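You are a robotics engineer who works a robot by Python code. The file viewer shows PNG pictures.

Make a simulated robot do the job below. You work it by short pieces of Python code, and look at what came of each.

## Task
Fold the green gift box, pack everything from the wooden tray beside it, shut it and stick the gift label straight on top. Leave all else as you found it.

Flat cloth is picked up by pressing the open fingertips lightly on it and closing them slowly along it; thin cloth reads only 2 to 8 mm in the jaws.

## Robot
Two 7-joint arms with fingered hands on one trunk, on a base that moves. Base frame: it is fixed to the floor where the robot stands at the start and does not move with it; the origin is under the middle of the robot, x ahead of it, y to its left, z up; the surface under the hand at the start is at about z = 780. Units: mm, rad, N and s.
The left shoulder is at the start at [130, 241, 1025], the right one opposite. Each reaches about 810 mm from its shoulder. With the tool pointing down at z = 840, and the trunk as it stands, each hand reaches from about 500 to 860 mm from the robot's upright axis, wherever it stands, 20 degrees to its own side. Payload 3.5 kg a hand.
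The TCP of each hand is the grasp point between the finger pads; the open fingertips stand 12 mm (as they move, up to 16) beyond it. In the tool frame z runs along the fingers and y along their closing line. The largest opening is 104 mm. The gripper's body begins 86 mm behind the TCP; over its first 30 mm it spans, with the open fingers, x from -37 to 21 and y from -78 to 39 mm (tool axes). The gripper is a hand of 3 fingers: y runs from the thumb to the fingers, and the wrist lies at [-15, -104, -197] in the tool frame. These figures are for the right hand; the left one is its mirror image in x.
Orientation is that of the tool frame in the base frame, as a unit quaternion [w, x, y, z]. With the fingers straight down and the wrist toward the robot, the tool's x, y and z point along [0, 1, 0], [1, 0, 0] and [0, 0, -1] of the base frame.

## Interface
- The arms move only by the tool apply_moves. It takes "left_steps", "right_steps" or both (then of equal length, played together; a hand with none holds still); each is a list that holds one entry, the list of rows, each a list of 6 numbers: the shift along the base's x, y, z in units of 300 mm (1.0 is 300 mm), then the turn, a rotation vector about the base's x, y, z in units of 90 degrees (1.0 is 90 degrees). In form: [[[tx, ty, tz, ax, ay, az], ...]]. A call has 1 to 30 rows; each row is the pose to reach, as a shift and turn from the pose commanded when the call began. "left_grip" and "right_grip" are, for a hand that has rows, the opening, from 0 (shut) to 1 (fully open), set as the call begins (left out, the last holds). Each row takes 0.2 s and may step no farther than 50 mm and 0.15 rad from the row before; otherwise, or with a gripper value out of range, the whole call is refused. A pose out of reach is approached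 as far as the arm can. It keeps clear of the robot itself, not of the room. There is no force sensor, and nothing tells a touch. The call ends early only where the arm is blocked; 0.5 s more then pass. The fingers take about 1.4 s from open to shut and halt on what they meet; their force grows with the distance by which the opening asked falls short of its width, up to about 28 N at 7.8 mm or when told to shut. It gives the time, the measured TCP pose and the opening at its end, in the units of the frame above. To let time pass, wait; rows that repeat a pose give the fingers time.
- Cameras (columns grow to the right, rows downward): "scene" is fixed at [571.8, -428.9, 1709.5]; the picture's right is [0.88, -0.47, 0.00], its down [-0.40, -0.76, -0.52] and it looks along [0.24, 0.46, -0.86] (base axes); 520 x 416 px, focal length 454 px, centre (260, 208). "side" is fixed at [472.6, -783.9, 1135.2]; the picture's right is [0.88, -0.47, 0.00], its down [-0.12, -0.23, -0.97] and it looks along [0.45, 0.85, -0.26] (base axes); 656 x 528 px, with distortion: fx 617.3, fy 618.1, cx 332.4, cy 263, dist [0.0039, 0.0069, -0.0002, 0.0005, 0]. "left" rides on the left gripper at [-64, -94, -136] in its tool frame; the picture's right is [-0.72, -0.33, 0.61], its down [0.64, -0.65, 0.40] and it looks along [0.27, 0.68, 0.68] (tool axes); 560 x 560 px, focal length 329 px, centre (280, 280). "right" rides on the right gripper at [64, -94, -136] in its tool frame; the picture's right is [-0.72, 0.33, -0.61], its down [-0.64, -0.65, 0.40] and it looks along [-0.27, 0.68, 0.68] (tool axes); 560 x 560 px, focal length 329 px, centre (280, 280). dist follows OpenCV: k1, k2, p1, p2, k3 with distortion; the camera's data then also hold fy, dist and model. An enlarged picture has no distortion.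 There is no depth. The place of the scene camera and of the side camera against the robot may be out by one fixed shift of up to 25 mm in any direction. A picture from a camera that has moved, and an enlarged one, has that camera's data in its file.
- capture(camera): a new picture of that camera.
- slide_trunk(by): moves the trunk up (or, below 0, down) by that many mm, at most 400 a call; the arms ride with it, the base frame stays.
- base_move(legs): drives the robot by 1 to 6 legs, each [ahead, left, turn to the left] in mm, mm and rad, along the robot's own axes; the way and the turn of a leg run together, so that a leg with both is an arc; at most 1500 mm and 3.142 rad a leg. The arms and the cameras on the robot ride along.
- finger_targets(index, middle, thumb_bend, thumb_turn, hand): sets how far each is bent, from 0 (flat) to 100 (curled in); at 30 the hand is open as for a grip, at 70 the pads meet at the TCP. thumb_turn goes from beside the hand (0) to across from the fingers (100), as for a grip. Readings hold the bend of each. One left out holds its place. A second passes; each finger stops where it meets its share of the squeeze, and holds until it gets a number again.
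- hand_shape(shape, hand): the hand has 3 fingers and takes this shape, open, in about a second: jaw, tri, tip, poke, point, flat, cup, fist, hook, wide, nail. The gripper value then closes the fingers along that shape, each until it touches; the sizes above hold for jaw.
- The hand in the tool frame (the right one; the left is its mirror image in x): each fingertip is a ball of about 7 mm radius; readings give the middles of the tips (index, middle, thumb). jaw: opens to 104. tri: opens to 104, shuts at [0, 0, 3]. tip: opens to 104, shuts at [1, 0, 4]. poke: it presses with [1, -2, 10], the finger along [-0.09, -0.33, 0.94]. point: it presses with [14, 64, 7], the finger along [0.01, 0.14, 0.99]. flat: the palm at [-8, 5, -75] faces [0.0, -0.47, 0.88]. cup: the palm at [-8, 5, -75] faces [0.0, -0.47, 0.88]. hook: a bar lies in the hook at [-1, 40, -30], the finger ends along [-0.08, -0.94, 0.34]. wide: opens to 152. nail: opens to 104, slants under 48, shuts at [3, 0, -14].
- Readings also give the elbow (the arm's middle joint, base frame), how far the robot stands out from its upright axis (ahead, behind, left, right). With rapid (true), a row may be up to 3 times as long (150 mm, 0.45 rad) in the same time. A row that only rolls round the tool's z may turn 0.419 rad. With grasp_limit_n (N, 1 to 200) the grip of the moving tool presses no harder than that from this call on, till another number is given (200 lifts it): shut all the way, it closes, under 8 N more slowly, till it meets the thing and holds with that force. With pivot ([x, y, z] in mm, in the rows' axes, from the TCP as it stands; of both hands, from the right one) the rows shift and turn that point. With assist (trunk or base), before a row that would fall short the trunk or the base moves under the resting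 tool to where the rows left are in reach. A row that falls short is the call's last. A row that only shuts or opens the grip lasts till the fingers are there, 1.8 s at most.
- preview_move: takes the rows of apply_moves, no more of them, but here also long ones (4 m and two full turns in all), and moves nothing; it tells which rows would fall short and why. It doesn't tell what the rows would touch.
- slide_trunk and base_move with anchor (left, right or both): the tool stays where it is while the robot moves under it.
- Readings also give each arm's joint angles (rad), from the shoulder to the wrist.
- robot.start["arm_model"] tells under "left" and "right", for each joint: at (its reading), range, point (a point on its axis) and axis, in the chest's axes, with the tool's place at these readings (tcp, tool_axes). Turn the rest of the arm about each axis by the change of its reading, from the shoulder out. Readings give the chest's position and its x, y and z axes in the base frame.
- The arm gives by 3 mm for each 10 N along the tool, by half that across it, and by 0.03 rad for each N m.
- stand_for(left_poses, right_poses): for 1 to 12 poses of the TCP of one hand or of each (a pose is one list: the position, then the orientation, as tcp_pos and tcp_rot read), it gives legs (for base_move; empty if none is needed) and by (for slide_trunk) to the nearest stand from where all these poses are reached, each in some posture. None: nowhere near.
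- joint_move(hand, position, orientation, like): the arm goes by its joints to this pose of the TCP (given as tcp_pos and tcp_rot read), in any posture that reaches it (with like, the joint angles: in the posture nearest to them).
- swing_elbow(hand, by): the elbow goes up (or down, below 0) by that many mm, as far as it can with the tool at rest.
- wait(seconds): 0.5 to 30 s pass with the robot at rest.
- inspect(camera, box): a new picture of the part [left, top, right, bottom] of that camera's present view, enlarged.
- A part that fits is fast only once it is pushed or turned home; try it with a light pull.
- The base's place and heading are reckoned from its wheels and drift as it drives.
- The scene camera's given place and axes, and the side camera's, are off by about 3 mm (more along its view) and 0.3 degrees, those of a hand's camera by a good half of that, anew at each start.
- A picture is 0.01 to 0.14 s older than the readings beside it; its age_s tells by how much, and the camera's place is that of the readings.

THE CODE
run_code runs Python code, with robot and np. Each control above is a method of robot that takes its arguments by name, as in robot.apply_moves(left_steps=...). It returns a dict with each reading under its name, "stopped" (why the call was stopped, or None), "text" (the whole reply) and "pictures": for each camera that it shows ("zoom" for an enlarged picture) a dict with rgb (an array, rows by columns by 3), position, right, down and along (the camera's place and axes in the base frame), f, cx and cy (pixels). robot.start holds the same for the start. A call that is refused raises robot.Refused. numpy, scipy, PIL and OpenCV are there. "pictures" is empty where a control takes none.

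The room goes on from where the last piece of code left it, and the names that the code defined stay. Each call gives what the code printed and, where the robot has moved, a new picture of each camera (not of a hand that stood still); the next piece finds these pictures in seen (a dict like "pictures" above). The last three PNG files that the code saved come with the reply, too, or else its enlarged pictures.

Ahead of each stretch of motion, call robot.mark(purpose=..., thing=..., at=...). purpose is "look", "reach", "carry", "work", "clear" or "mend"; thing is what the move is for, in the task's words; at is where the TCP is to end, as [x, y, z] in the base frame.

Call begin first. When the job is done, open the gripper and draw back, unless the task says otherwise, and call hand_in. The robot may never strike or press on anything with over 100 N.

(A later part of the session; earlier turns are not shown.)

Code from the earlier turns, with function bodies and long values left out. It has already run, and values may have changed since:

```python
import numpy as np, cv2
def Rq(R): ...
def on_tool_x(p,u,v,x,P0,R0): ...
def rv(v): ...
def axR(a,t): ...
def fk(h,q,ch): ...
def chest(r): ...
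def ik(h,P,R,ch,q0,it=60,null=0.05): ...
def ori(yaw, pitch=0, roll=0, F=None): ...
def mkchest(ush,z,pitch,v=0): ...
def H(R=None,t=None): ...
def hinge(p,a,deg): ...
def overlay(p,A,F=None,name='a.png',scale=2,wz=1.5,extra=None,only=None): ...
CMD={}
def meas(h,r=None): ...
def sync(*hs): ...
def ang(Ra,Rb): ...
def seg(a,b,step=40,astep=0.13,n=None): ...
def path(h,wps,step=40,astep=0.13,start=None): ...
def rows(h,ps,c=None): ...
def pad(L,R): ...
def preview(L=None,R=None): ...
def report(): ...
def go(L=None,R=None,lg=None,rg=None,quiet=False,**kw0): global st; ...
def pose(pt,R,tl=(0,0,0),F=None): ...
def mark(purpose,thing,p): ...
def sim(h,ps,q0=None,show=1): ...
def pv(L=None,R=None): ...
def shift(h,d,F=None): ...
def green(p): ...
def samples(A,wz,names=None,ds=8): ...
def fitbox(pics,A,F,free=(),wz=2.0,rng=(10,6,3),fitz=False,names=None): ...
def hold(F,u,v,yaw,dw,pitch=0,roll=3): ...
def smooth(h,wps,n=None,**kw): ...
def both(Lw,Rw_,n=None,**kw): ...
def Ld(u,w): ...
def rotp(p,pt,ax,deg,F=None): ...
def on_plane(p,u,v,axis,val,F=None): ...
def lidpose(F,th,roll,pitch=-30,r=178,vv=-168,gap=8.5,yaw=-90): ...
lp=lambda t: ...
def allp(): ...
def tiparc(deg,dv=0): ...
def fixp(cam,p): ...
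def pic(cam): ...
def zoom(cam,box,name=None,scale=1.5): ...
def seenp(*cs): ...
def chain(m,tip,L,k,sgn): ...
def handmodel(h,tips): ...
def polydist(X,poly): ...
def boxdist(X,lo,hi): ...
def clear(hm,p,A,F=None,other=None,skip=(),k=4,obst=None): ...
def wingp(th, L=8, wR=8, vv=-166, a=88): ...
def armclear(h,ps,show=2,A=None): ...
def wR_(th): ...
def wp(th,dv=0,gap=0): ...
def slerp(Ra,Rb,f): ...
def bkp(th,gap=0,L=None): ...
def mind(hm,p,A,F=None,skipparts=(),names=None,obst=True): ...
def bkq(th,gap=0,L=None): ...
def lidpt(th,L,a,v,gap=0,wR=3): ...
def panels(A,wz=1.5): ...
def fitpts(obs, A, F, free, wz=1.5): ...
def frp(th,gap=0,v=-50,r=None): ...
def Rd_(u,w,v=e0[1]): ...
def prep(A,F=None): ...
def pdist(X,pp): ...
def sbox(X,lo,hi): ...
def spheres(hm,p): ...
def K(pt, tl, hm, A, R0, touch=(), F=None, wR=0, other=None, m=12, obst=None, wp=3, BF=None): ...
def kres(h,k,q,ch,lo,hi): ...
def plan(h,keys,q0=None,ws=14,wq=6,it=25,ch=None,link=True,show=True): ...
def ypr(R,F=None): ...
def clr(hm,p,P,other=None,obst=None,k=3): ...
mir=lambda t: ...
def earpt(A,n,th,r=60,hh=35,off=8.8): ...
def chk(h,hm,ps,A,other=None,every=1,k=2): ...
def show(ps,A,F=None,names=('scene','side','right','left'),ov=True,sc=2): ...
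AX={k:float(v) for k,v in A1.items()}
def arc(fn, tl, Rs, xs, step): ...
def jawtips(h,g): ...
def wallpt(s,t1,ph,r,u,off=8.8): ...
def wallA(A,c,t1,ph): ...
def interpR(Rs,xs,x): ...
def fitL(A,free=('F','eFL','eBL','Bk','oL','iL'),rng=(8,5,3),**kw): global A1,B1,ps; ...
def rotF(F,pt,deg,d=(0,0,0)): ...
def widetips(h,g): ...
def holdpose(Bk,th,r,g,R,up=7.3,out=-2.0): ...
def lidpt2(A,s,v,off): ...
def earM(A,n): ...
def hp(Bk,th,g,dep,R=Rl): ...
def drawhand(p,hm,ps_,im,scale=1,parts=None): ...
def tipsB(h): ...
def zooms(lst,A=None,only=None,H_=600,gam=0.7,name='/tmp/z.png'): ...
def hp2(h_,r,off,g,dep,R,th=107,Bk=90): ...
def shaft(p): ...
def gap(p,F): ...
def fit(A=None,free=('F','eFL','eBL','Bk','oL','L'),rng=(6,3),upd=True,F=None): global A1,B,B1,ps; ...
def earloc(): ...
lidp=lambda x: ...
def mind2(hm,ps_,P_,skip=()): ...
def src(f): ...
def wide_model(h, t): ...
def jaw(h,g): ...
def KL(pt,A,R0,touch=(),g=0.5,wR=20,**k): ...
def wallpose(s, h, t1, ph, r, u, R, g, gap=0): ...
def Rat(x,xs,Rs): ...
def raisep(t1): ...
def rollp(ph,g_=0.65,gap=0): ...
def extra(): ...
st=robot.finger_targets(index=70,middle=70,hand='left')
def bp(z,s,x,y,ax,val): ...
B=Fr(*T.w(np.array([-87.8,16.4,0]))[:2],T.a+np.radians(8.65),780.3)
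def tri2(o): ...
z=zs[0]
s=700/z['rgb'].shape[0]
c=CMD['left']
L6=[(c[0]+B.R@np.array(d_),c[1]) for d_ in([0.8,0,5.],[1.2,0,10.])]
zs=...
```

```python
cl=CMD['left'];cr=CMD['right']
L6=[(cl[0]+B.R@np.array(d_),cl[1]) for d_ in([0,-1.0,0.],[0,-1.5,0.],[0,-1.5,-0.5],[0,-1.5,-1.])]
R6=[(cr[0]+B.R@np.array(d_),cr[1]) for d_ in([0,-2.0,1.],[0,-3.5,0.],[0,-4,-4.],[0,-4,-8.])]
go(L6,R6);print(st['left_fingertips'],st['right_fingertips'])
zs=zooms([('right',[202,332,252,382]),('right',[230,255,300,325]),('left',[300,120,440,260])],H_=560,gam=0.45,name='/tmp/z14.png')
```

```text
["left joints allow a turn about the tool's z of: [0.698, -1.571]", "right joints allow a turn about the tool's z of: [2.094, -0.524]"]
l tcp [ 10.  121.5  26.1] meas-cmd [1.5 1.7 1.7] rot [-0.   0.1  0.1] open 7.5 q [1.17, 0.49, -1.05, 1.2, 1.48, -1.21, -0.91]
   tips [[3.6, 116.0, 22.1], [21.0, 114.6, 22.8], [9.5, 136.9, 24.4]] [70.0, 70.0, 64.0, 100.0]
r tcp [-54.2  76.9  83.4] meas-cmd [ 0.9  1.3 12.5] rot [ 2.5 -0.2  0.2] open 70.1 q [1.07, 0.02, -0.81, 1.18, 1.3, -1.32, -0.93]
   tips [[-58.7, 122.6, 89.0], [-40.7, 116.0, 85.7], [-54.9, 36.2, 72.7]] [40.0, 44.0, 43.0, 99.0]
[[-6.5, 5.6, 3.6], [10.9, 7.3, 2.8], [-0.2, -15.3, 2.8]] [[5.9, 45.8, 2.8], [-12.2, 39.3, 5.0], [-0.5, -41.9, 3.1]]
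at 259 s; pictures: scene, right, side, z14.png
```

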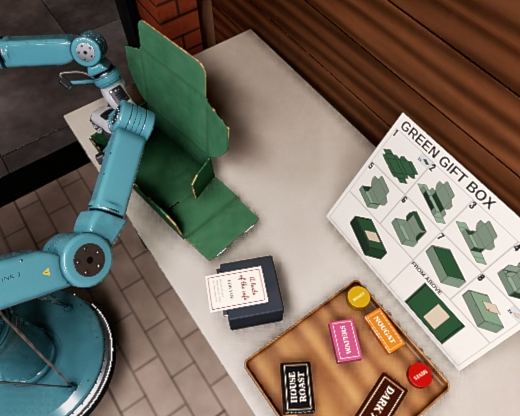

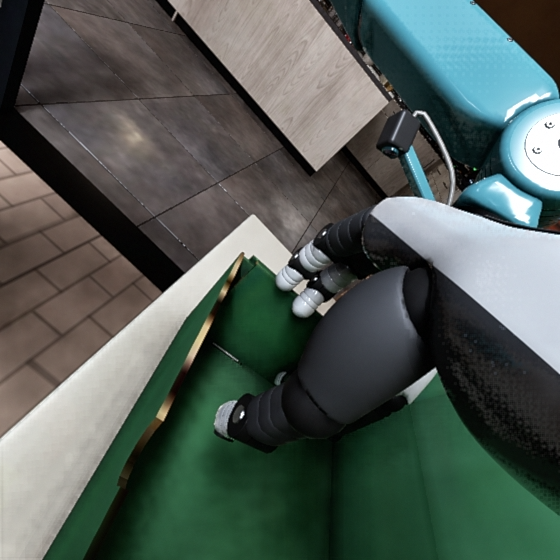

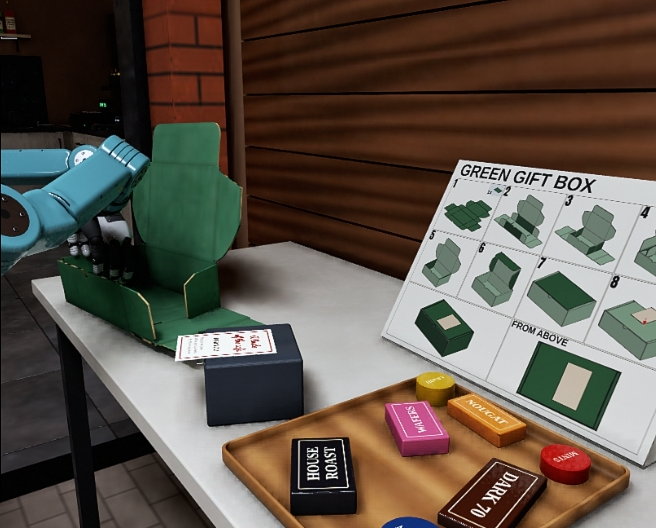

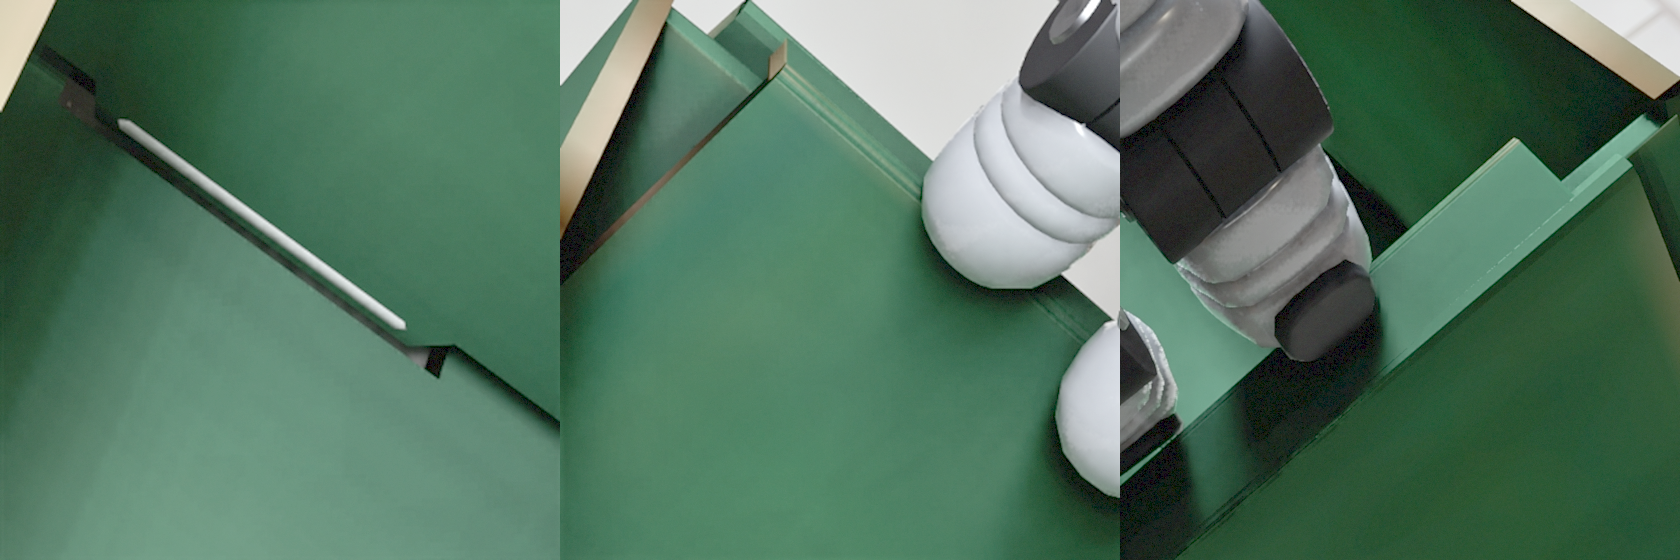

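```python
cr=CMD['right']
R6=[(cr[0]+B.R@np.array(d_),cr[1]) for d_ in([0,-0.3,-3.],[0,-0.6,-6.])]
go(R=R6);print(st['left_fingertips'],st['right_fingertips'])
zs=zooms([('right',[202,332,252,382]),('right',[230,245,330,335]),('left',[300,120,440,260])],H_=560,gam=0.45,name='/tmp/z15.png')
```

```text
["right joints allow a turn about the tool's z of: [2.094, -0.524]"]
l tcp [  9.9 121.5  25.9] meas-cmd [1.5 1.7 1.5] rot [-0.   0.1  0. ] open 7.9 q [1.17, 0.49, -1.05, 1.2, 1.48, -1.21, -0.91]
   tips [[3.5, 116.0, 21.9], [20.9, 114.6, 22.6], [9.4, 136.9, 24.2]] [70.0, 70.0, 64.0, 100.0]
r tcp [-53.8  78.9  83. ] meas-cmd [ 1.3  3.9 18.1] rot [ 3.4 -0.3  0.3] open 70.1 q [1.07, 0.02, -0.8, 1.17, 1.31, -1.31, -0.95]
   tips [[-59.7, 124.2, 89.2], [-41.3, 119.4, 87.3], [-54.5, 38.4, 71.7]] [41.0, 44.0, 42.0, 99.0]
[[-6.5, 5.6, 3.6], [10.9, 7.3, 2.8], [-0.2, -15.3, 2.8]] [[7.3, 45.5, 2.9], [-11.3, 40.9, 3.9], [-0.5, -41.9, 3.1]]
at 261 s; pictures: scene, side, z15.png
```

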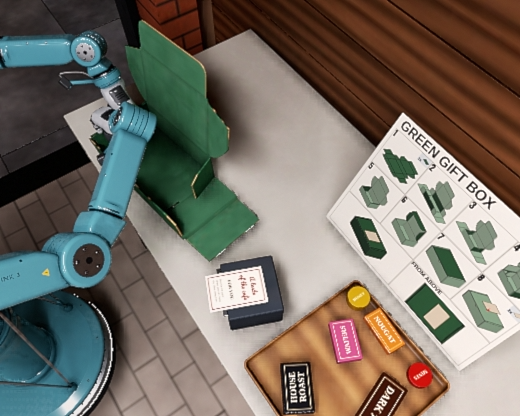

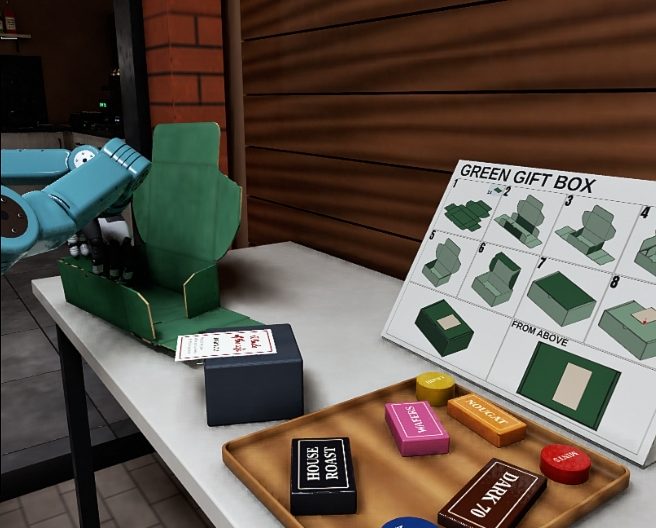

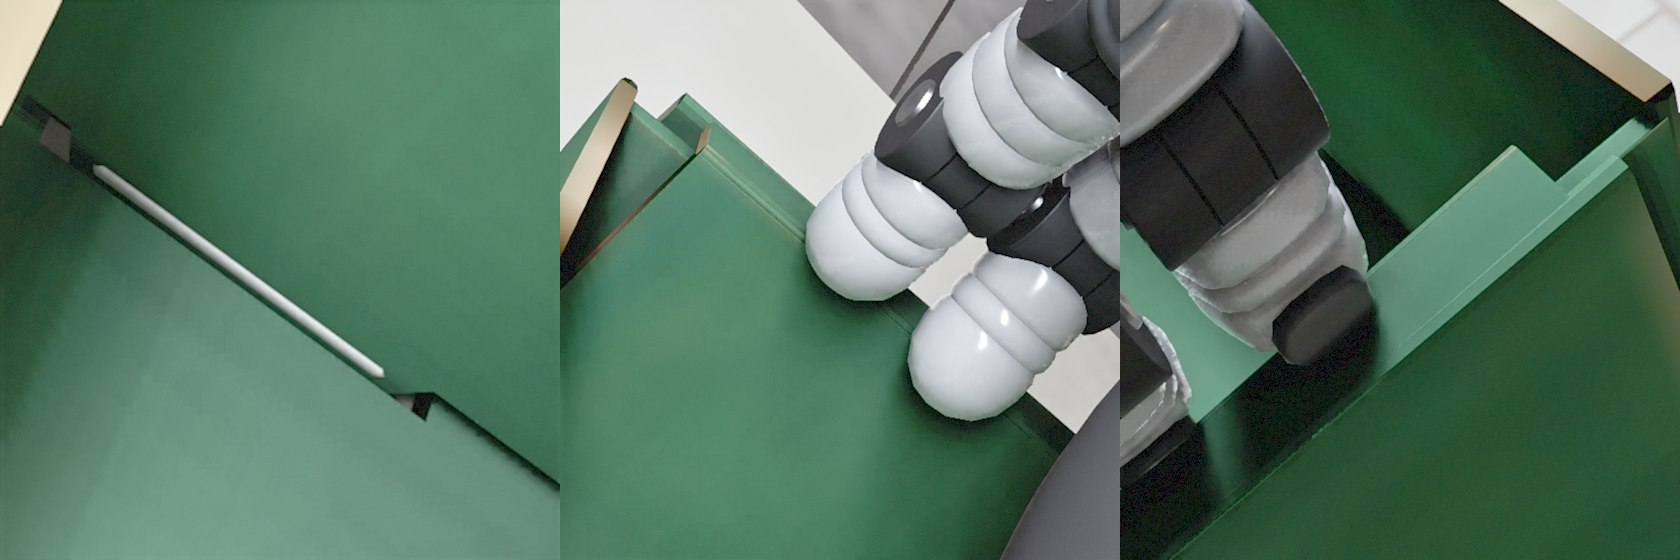

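```python
print(st['text'])
zs=zooms([('scene',[132,116,160,144]),('side',[85,225,165,305]),('left',[110,250,300,440])],H_=600,gam=0.4,name='/tmp/z16.png')
```

```text
time: 260.4
left_tcp_pos: [633.3, 411.7, 806.2]
left_tcp_rot: [-0.034, 0.988, 0.148, -0.006]
left_opening: 7.9
left_shape: jaw
left_bend: [70.0, 70.0, 64.0, 100.0]
left_fingertips: [[-6.5, 5.6, 3.6], [10.9, 7.3, 2.8], [-0.2, -15.3, 2.8]]
left_joint angles: [1.169, 0.49, -1.054, 1.197, 1.48, -1.206, -0.911]
left_elbow: [360.8, 599.3, 1019.8]
right_tcp_pos: [583.9, 353.1, 863.3]
right_tcp_rot: [-0.011, -0.124, 0.987, 0.099]
right_opening: 70.1
right_shape: wide
right_bend: [41.0, 44.0, 42.0, 99.0]
right_fingertips: [[7.3, 45.5, 2.9], [-11.3, 40.9, 3.9], [-0.5, -41.9, 3.1]]
right_joint angles: [1.066, 0.017, -0.799, 1.169, 1.309, -1.314, -0.948]
right_elbow: [444.0, 20.6, 984.6]
right joints allow a turn about the tool's z of: [2.094, -0.524]
trunk travel left (down, up): [-255.0, 499.0]
robot x, y, heading: [87.4, 203.8, 0.132]
stands out: [621.0, 240.0, 437.0, 307.0]
chest position: [145.7, 207.0, 1161.9]
chest axes: [[0.978, 0.1292, -0.1638], [-0.1309, 0.9914, 0.0006], [0.1625, 0.0208, 0.9865]]
at 261 s; pictures: none, as the robot has not moved
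```

View /tmp/z16.png

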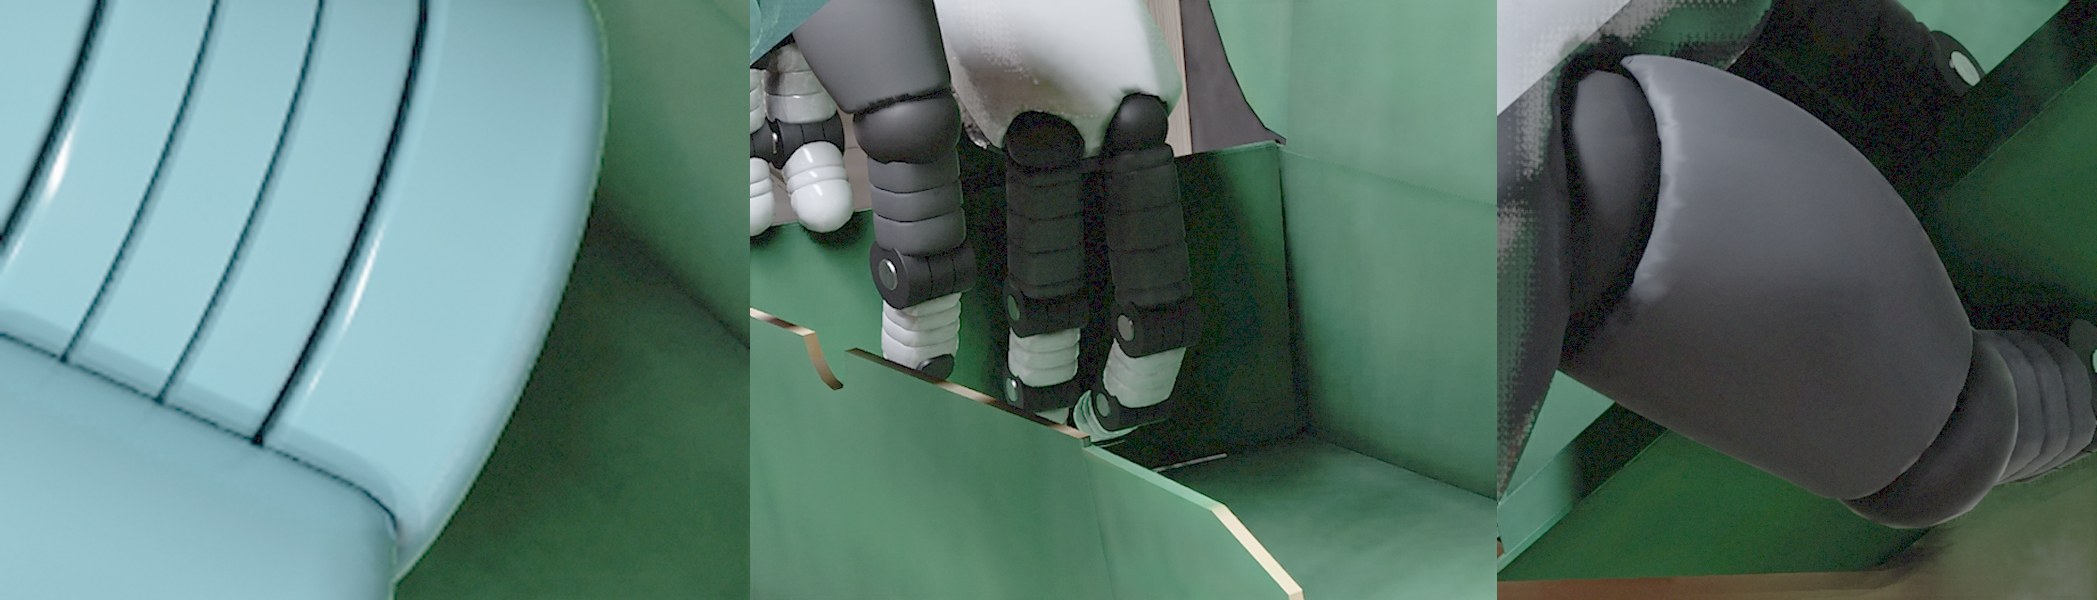

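```python
ps=allp()
Ax={**AX,'oL':90,'sL':80,'iL':100,'F':85,'eBR':112,'Bk':91.5}
show(ps,Ax,B)
```

```text
at 261 s; pictures: fixed.png, hands.png
```

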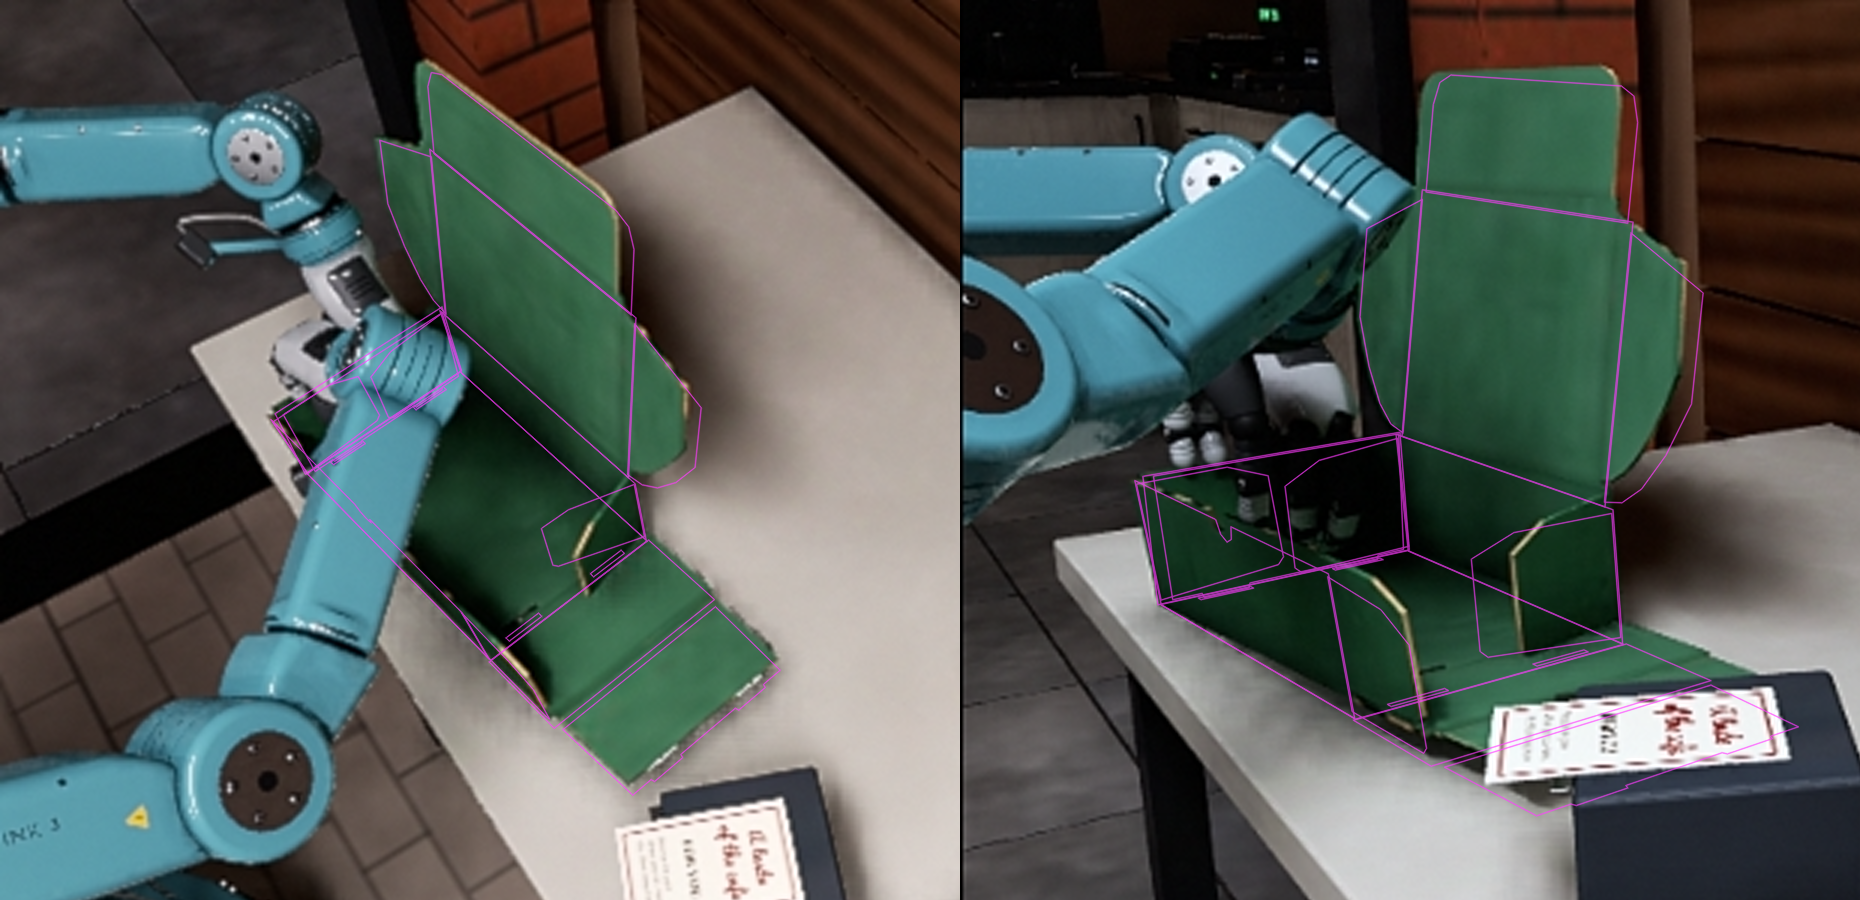

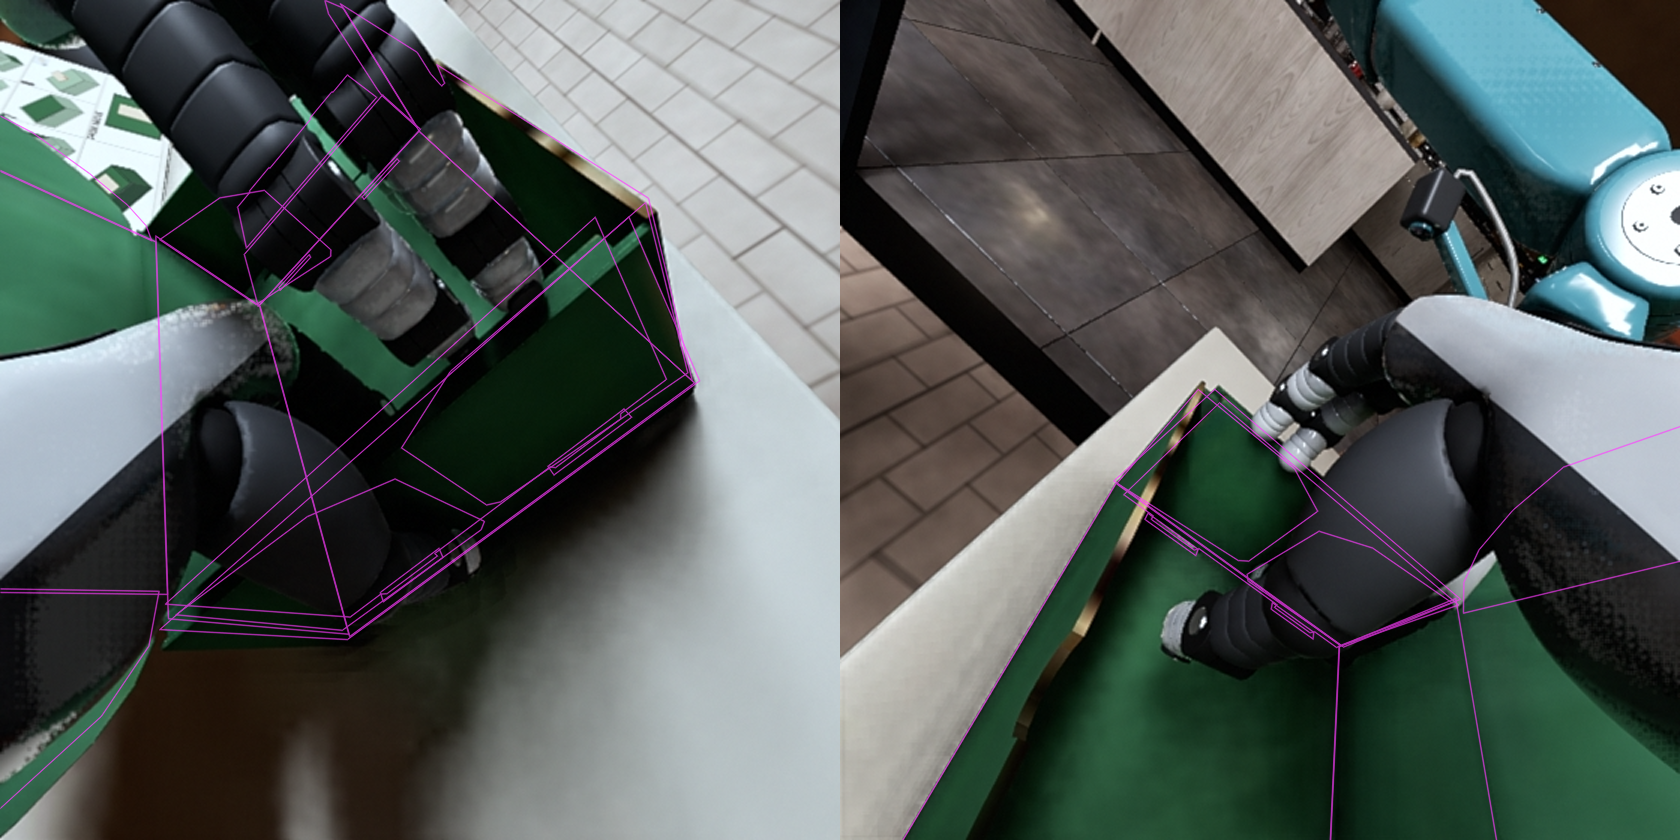

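```python
cr=CMD['right']
R6=[(cr[0]+B.R@np.array(d_),cr[1]) for d_ in([0,0,8.],[0,1,17.],[0,1.5,25.])]
mark('clear','top of the left wall of the gift box',R6[-1])
go(R=R6);print(st['left_fingertips'],st['right_fingertips'])
zs=zooms([('right',[197,332,247,382]),('right',[220,245,320,335]),('side',[115,260,155,300])],H_=560,gam=0.45,name='/tmp/z17.png')
```

```text
["right joints allow a turn about the tool's z of: [2.269, -0.698]"]
l tcp [ 10.7 120.6  25.3] meas-cmd [2.2 0.8 0.9] rot [-0.1  0.3  0. ] open 8.1 q [1.17, 0.49, -1.05, 1.2, 1.48, -1.21, -0.91]
   tips [[4.3, 115.2, 21.4], [21.7, 113.7, 21.9], [9.4, 135.1, 24.9]] [70.0, 70.0, 64.0, 100.0]
r tcp [-55.6  77.2  90.1] meas-cmd [-0.5  0.7  0.2] rot [ 0.1 -0.1 -0. ] open 70.0 q [1.09, 0.02, -0.82, 1.21, 1.27, -1.35, -0.87]
   tips [[-60.4, 118.1, 91.6], [-42.9, 117.8, 92.0], [-56.6, 36.2, 81.1]] [44.0, 44.0, 43.0, 99.0]
[[-6.5, 5.6, 3.6], [10.9, 7.3, 2.8], [-1.0, -14.4, 1.4]] [[6.2, 40.5, 4.2], [-11.3, 40.9, 3.9], [-0.5, -41.9, 3.1]]
at 263 s; pictures: scene, right, side, z17.png
```

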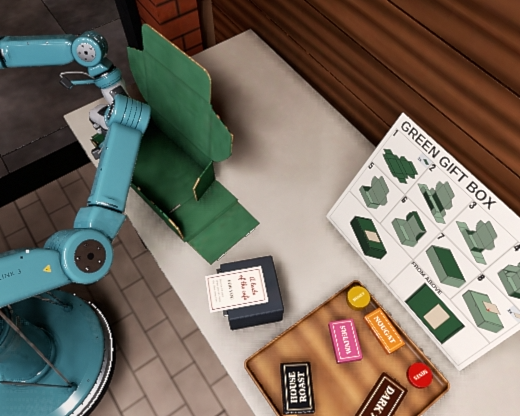

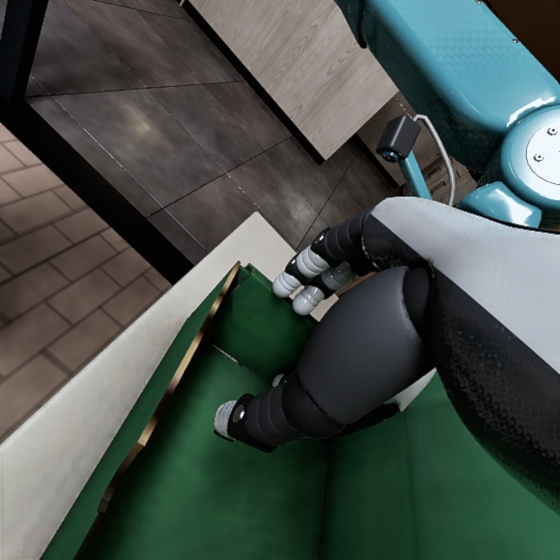

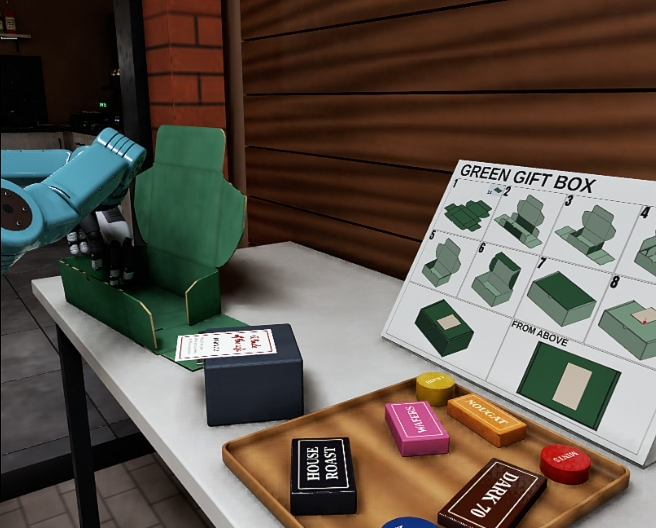

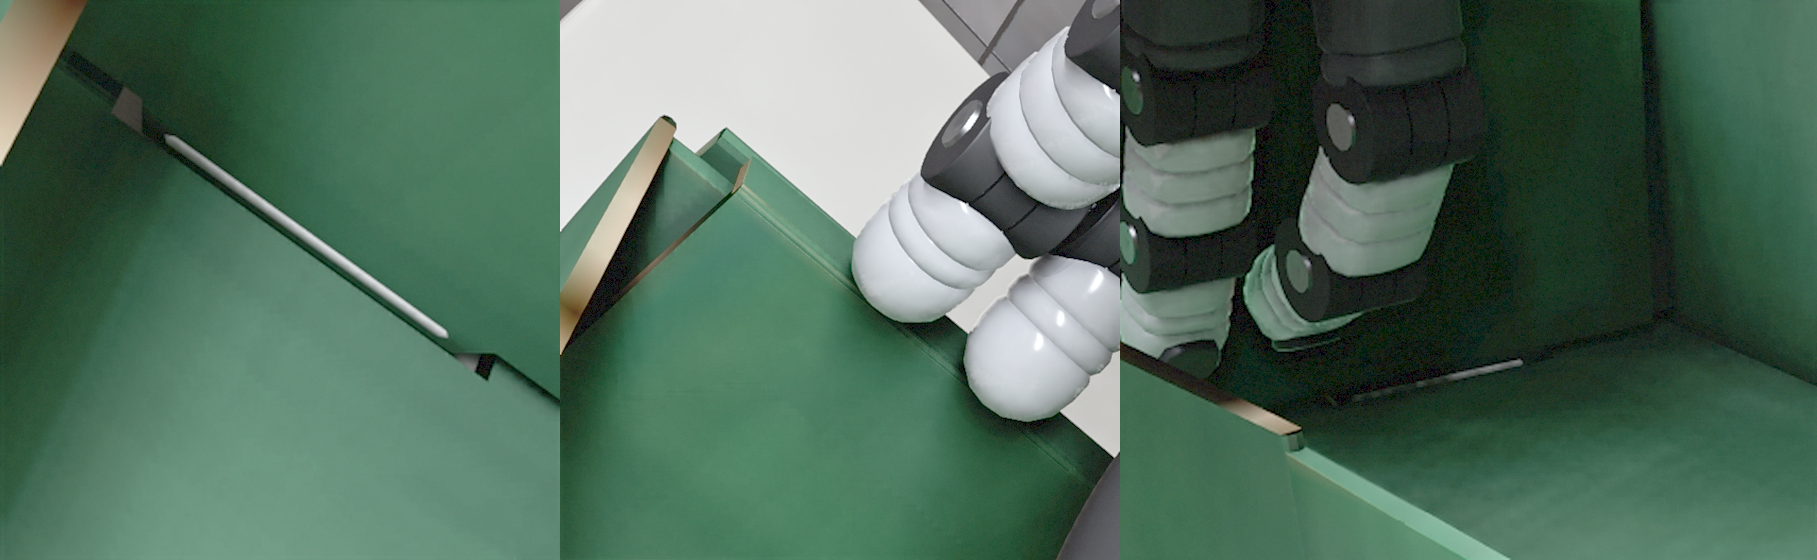

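```python
zs=zooms([('right',[232,255,268,291]),('left',[375,130,435,190])],H_=800,gam=0.6,name='/tmp/z18.png')
```

```text
at 263 s; pictures: z18.png
```

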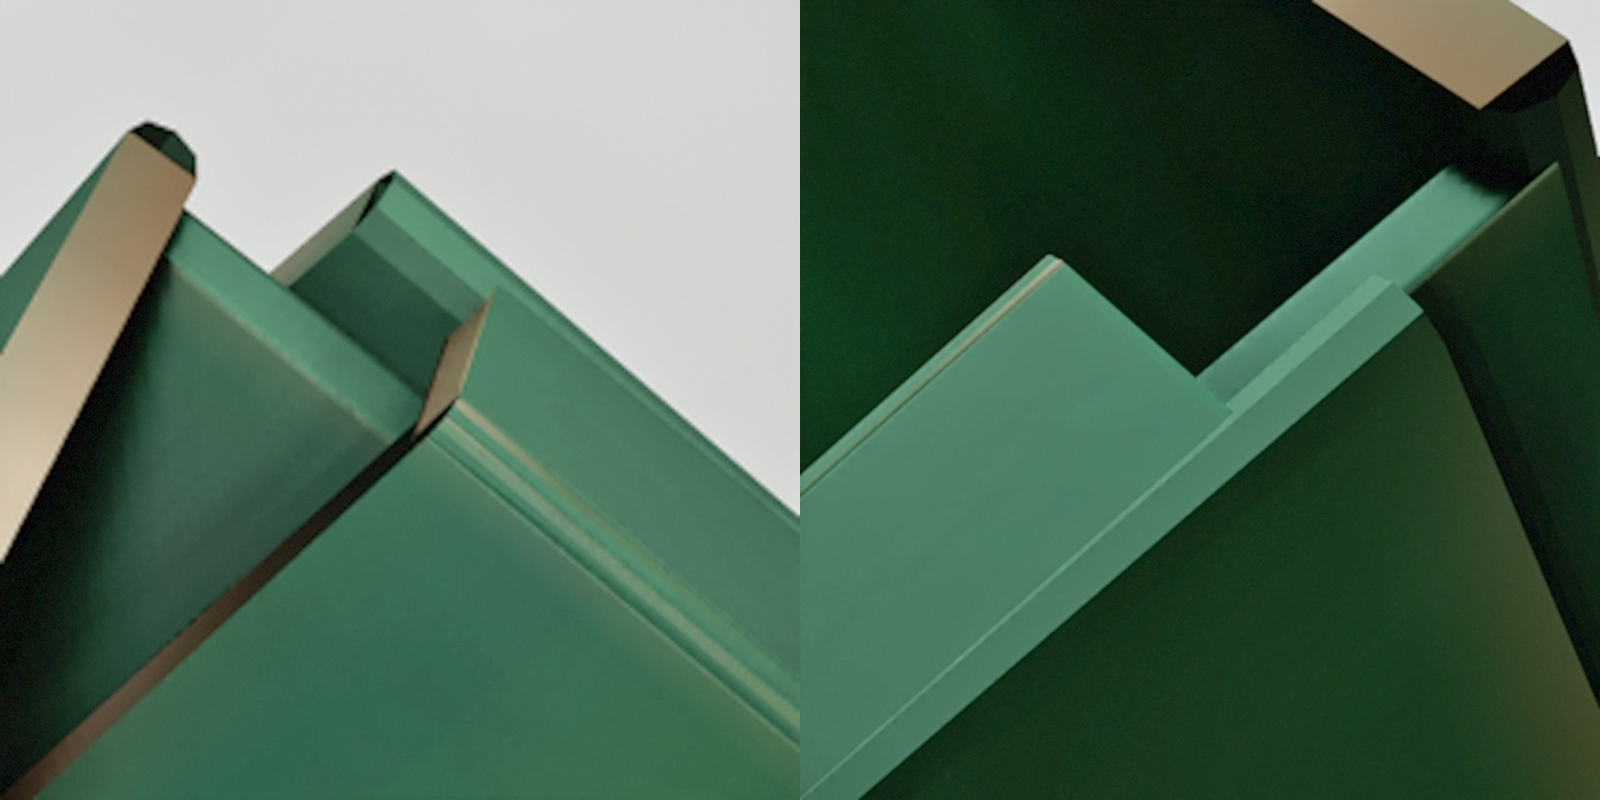

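View /tmp/z18.png

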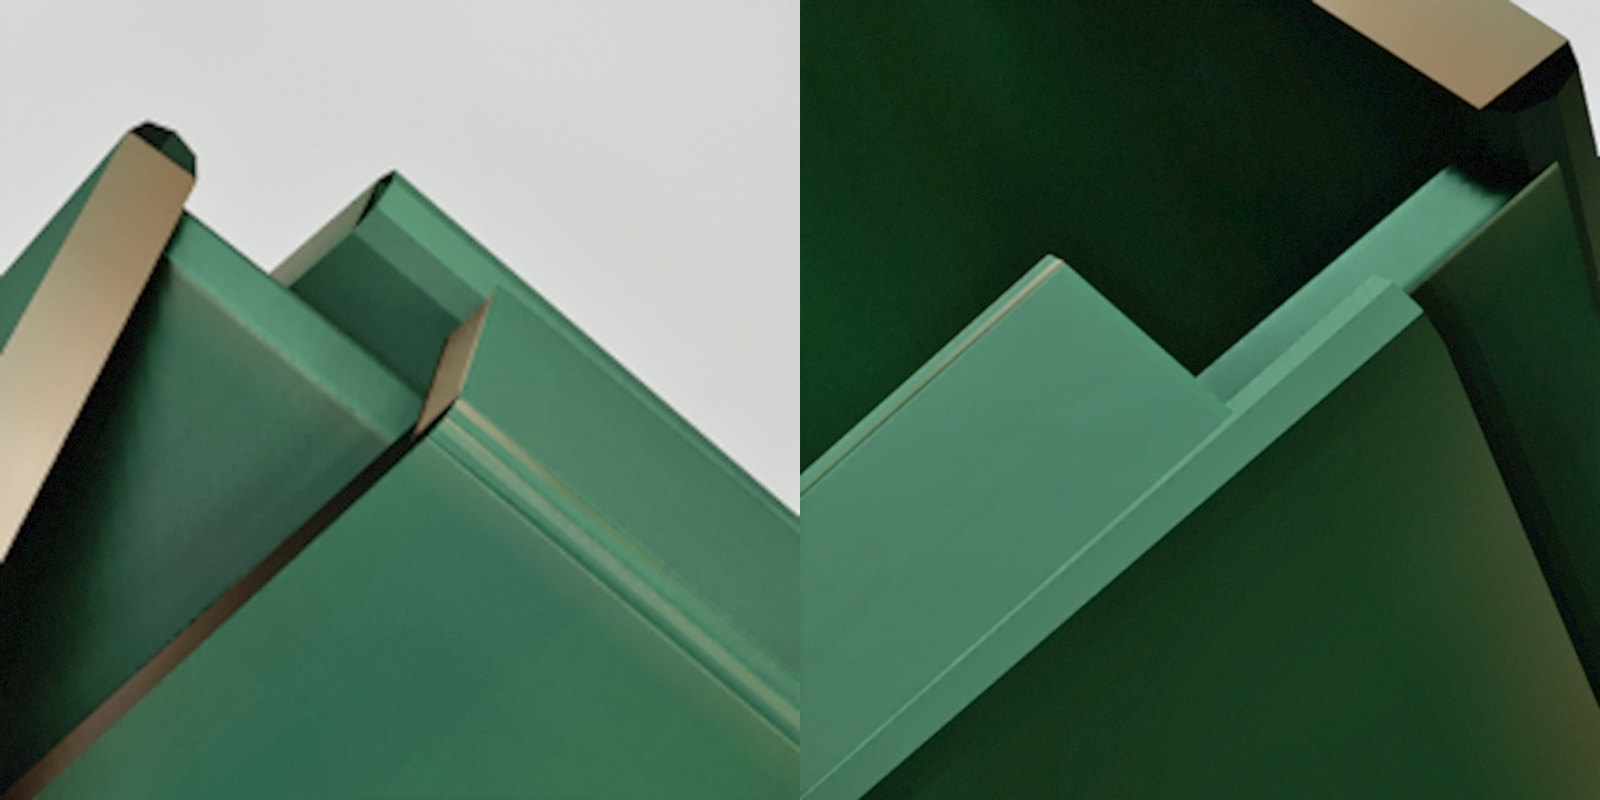

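```python
zr,zl=zs;sr=800/zr['rgb'].shape[0];sl=800/zl['rgb'].shape[0]
for nm,a,b in(('strip inner',(459,399),(1062,260)),('strip outer',(496,288),(1231,410)),('outer wall top',(395,171),(1392,282)),('ear root in',(168,257),(1452,167)),('front wall top outer',(130,131),(1568,41)),('front wall top inner',(196,176),(1480,108))):
    print(nm,tri2([(zr,a[0]/sr,a[1]/sr),(zl,(b[0]-800)/sl,b[1]/sl)]))
```

```text
strip inner (array([-77.9, 121.8,  82.1]), [0.5, 0.5])
strip outer (array([-77.9, 128.1,  81. ]), [0.5, 0.5])
outer wall top (array([-82.1, 128.7,  81.4]), [0.4, 0.4])
ear root in (array([-86. , 123.9,  77.7]), [0.6, 0.6])
front wall top outer (array([-89.1, 124.9,  79.5]), [0.5, 0.5])
front wall top inner (array([-86.8, 124.9,  79.7]), [0.4, 0.4])
at 263 s; pictures: none, as the robot has not moved
```

```python
cl=CMD['left'];cr=CMD['right']
R6=[(cr[0]+B.R@np.array(d_),cr[1]) for d_ in([4,2.5,2.],[7,3.6,-1.],[7,3.6,-8.],[7,3.3,-15.],[7,3,-21.],[7,2.6,-25.])]
L6=[(cl[0]+B.R@np.array([1,2,1.]),cl[1])]
mark('work','top of the left wall of the gift box',R6[-1])
go(L6,R6,lg=0.24);print(st['left_fingertips'],st['right_fingertips'])
zs=zooms([('right',[192,325,252,385]),('right',[220,235,330,335]),('side',[115,260,155,300]),('left',[300,110,450,260])],H_=520,gam=0.45,name='/tmp/z19.png')
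```

```text
["left joints allow a turn about the tool's z of: [0.698, -1.745]", "right joints allow a turn about the tool's z of: [2.094, -0.524]"]
l tcp [  9.8 120.8  25.3] meas-cmd [ 0.4 -1.  -0.1] rot [-0.2  0.4  0. ] open 25.3 q [1.17, 0.49, -1.05, 1.19, 1.48, -1.21, -0.92]
   tips [[3.3, 102.3, 19.4], [21.1, 102.2, 20.0], [9.7, 141.7, 24.2]] [61.0, 61.0, 60.0, 100.0]
r tcp [-48.   83.7  80.2] meas-cmd [ 0.1  4.7 15.3] rot [ 3.1 -0.2 -0.1] open 71.5 q [1.08, -0.01, -0.8, 1.12, 1.3, -1.3, -0.96]
   tips [[-51.7, 134.2, 88.6], [-35.2, 124.2, 84.3], [-49.0, 43.2, 69.1]] [37.0, 44.0, 42.0, 99.0]
[[-6.8, 18.7, 4.7], [11.0, 19.1, 4.0], [0.3, -20.8, 2.5]] [[5.5, 51.0, 1.4], [-11.3, 40.9, 3.9], [-0.5, -41.9, 3.1]]
at 265 s; pictures: scene, right, left, side
```

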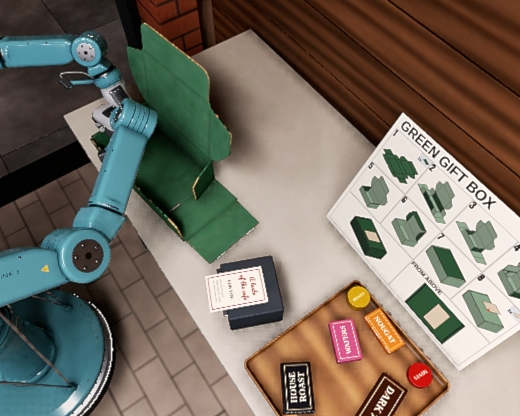

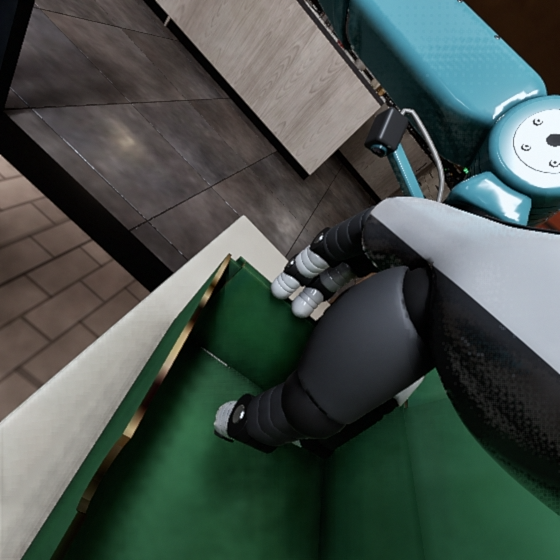

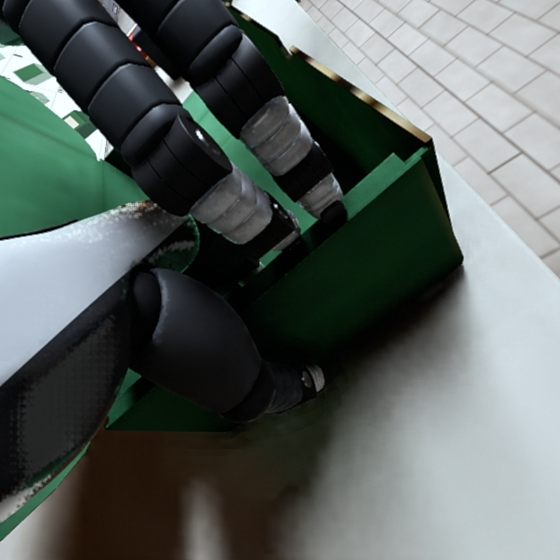

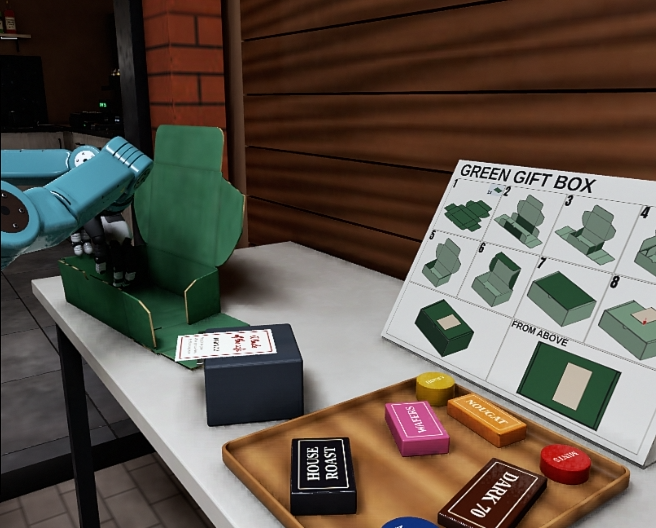

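View /tmp/z19.png

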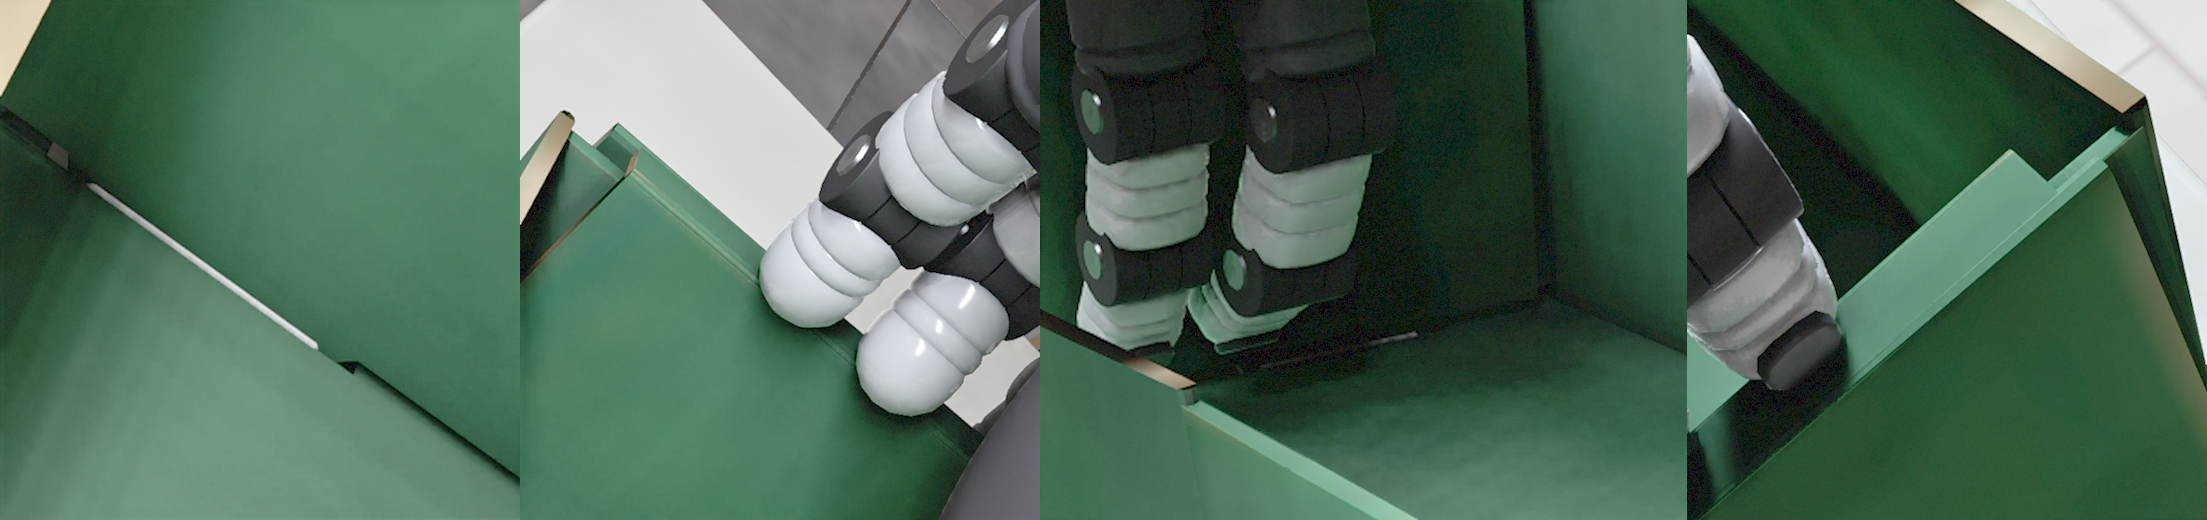

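```python
cr=CMD['right']
R6=[(cr[0]+B.R@np.array(d_),cr[1]) for d_ in([0,0,12.],[-1,-2,28.],[-3,-8,42.])]
mark('clear','top of the left wall of the gift box',R6[-1])
go(R=R6)
zs=zooms([('right',[185,335,265,415]),('right',[232,265,288,321]),('side',[115,260,155,300]),('left',[375,130,445,200])],H_=520,gam=0.45,name='/tmp/z20.png')
```

```text
["right joints allow a turn about the tool's z of: [2.443, -0.698]"]
l tcp [ 11.4 122.5  24.5] meas-cmd [ 2.   0.7 -0.9] rot [-0.   0.3 -0.1] open 24.5 q [1.17, 0.49, -1.05, 1.2, 1.48, -1.21, -0.92]
   tips [[4.9, 104.1, 18.5], [22.7, 103.9, 19.1], [11.5, 143.0, 23.7]] [61.0, 61.0, 60.0, 100.0]
r tcp [-50.3  71.3 106.8] meas-cmd [ 0.8  0.2 -0.1] rot [ 0.1  0.1 -0.2] open 69.5 q [1.12, 0.02, -0.8, 1.21, 1.28, -1.38, -0.86]
   tips [[-54.6, 111.4, 108.6], [-37.9, 112.9, 107.7], [-51.4, 30.2, 97.8]] [44.0, 43.0, 43.0, 99.0]
at 266 s; pictures: scene, right, side
```

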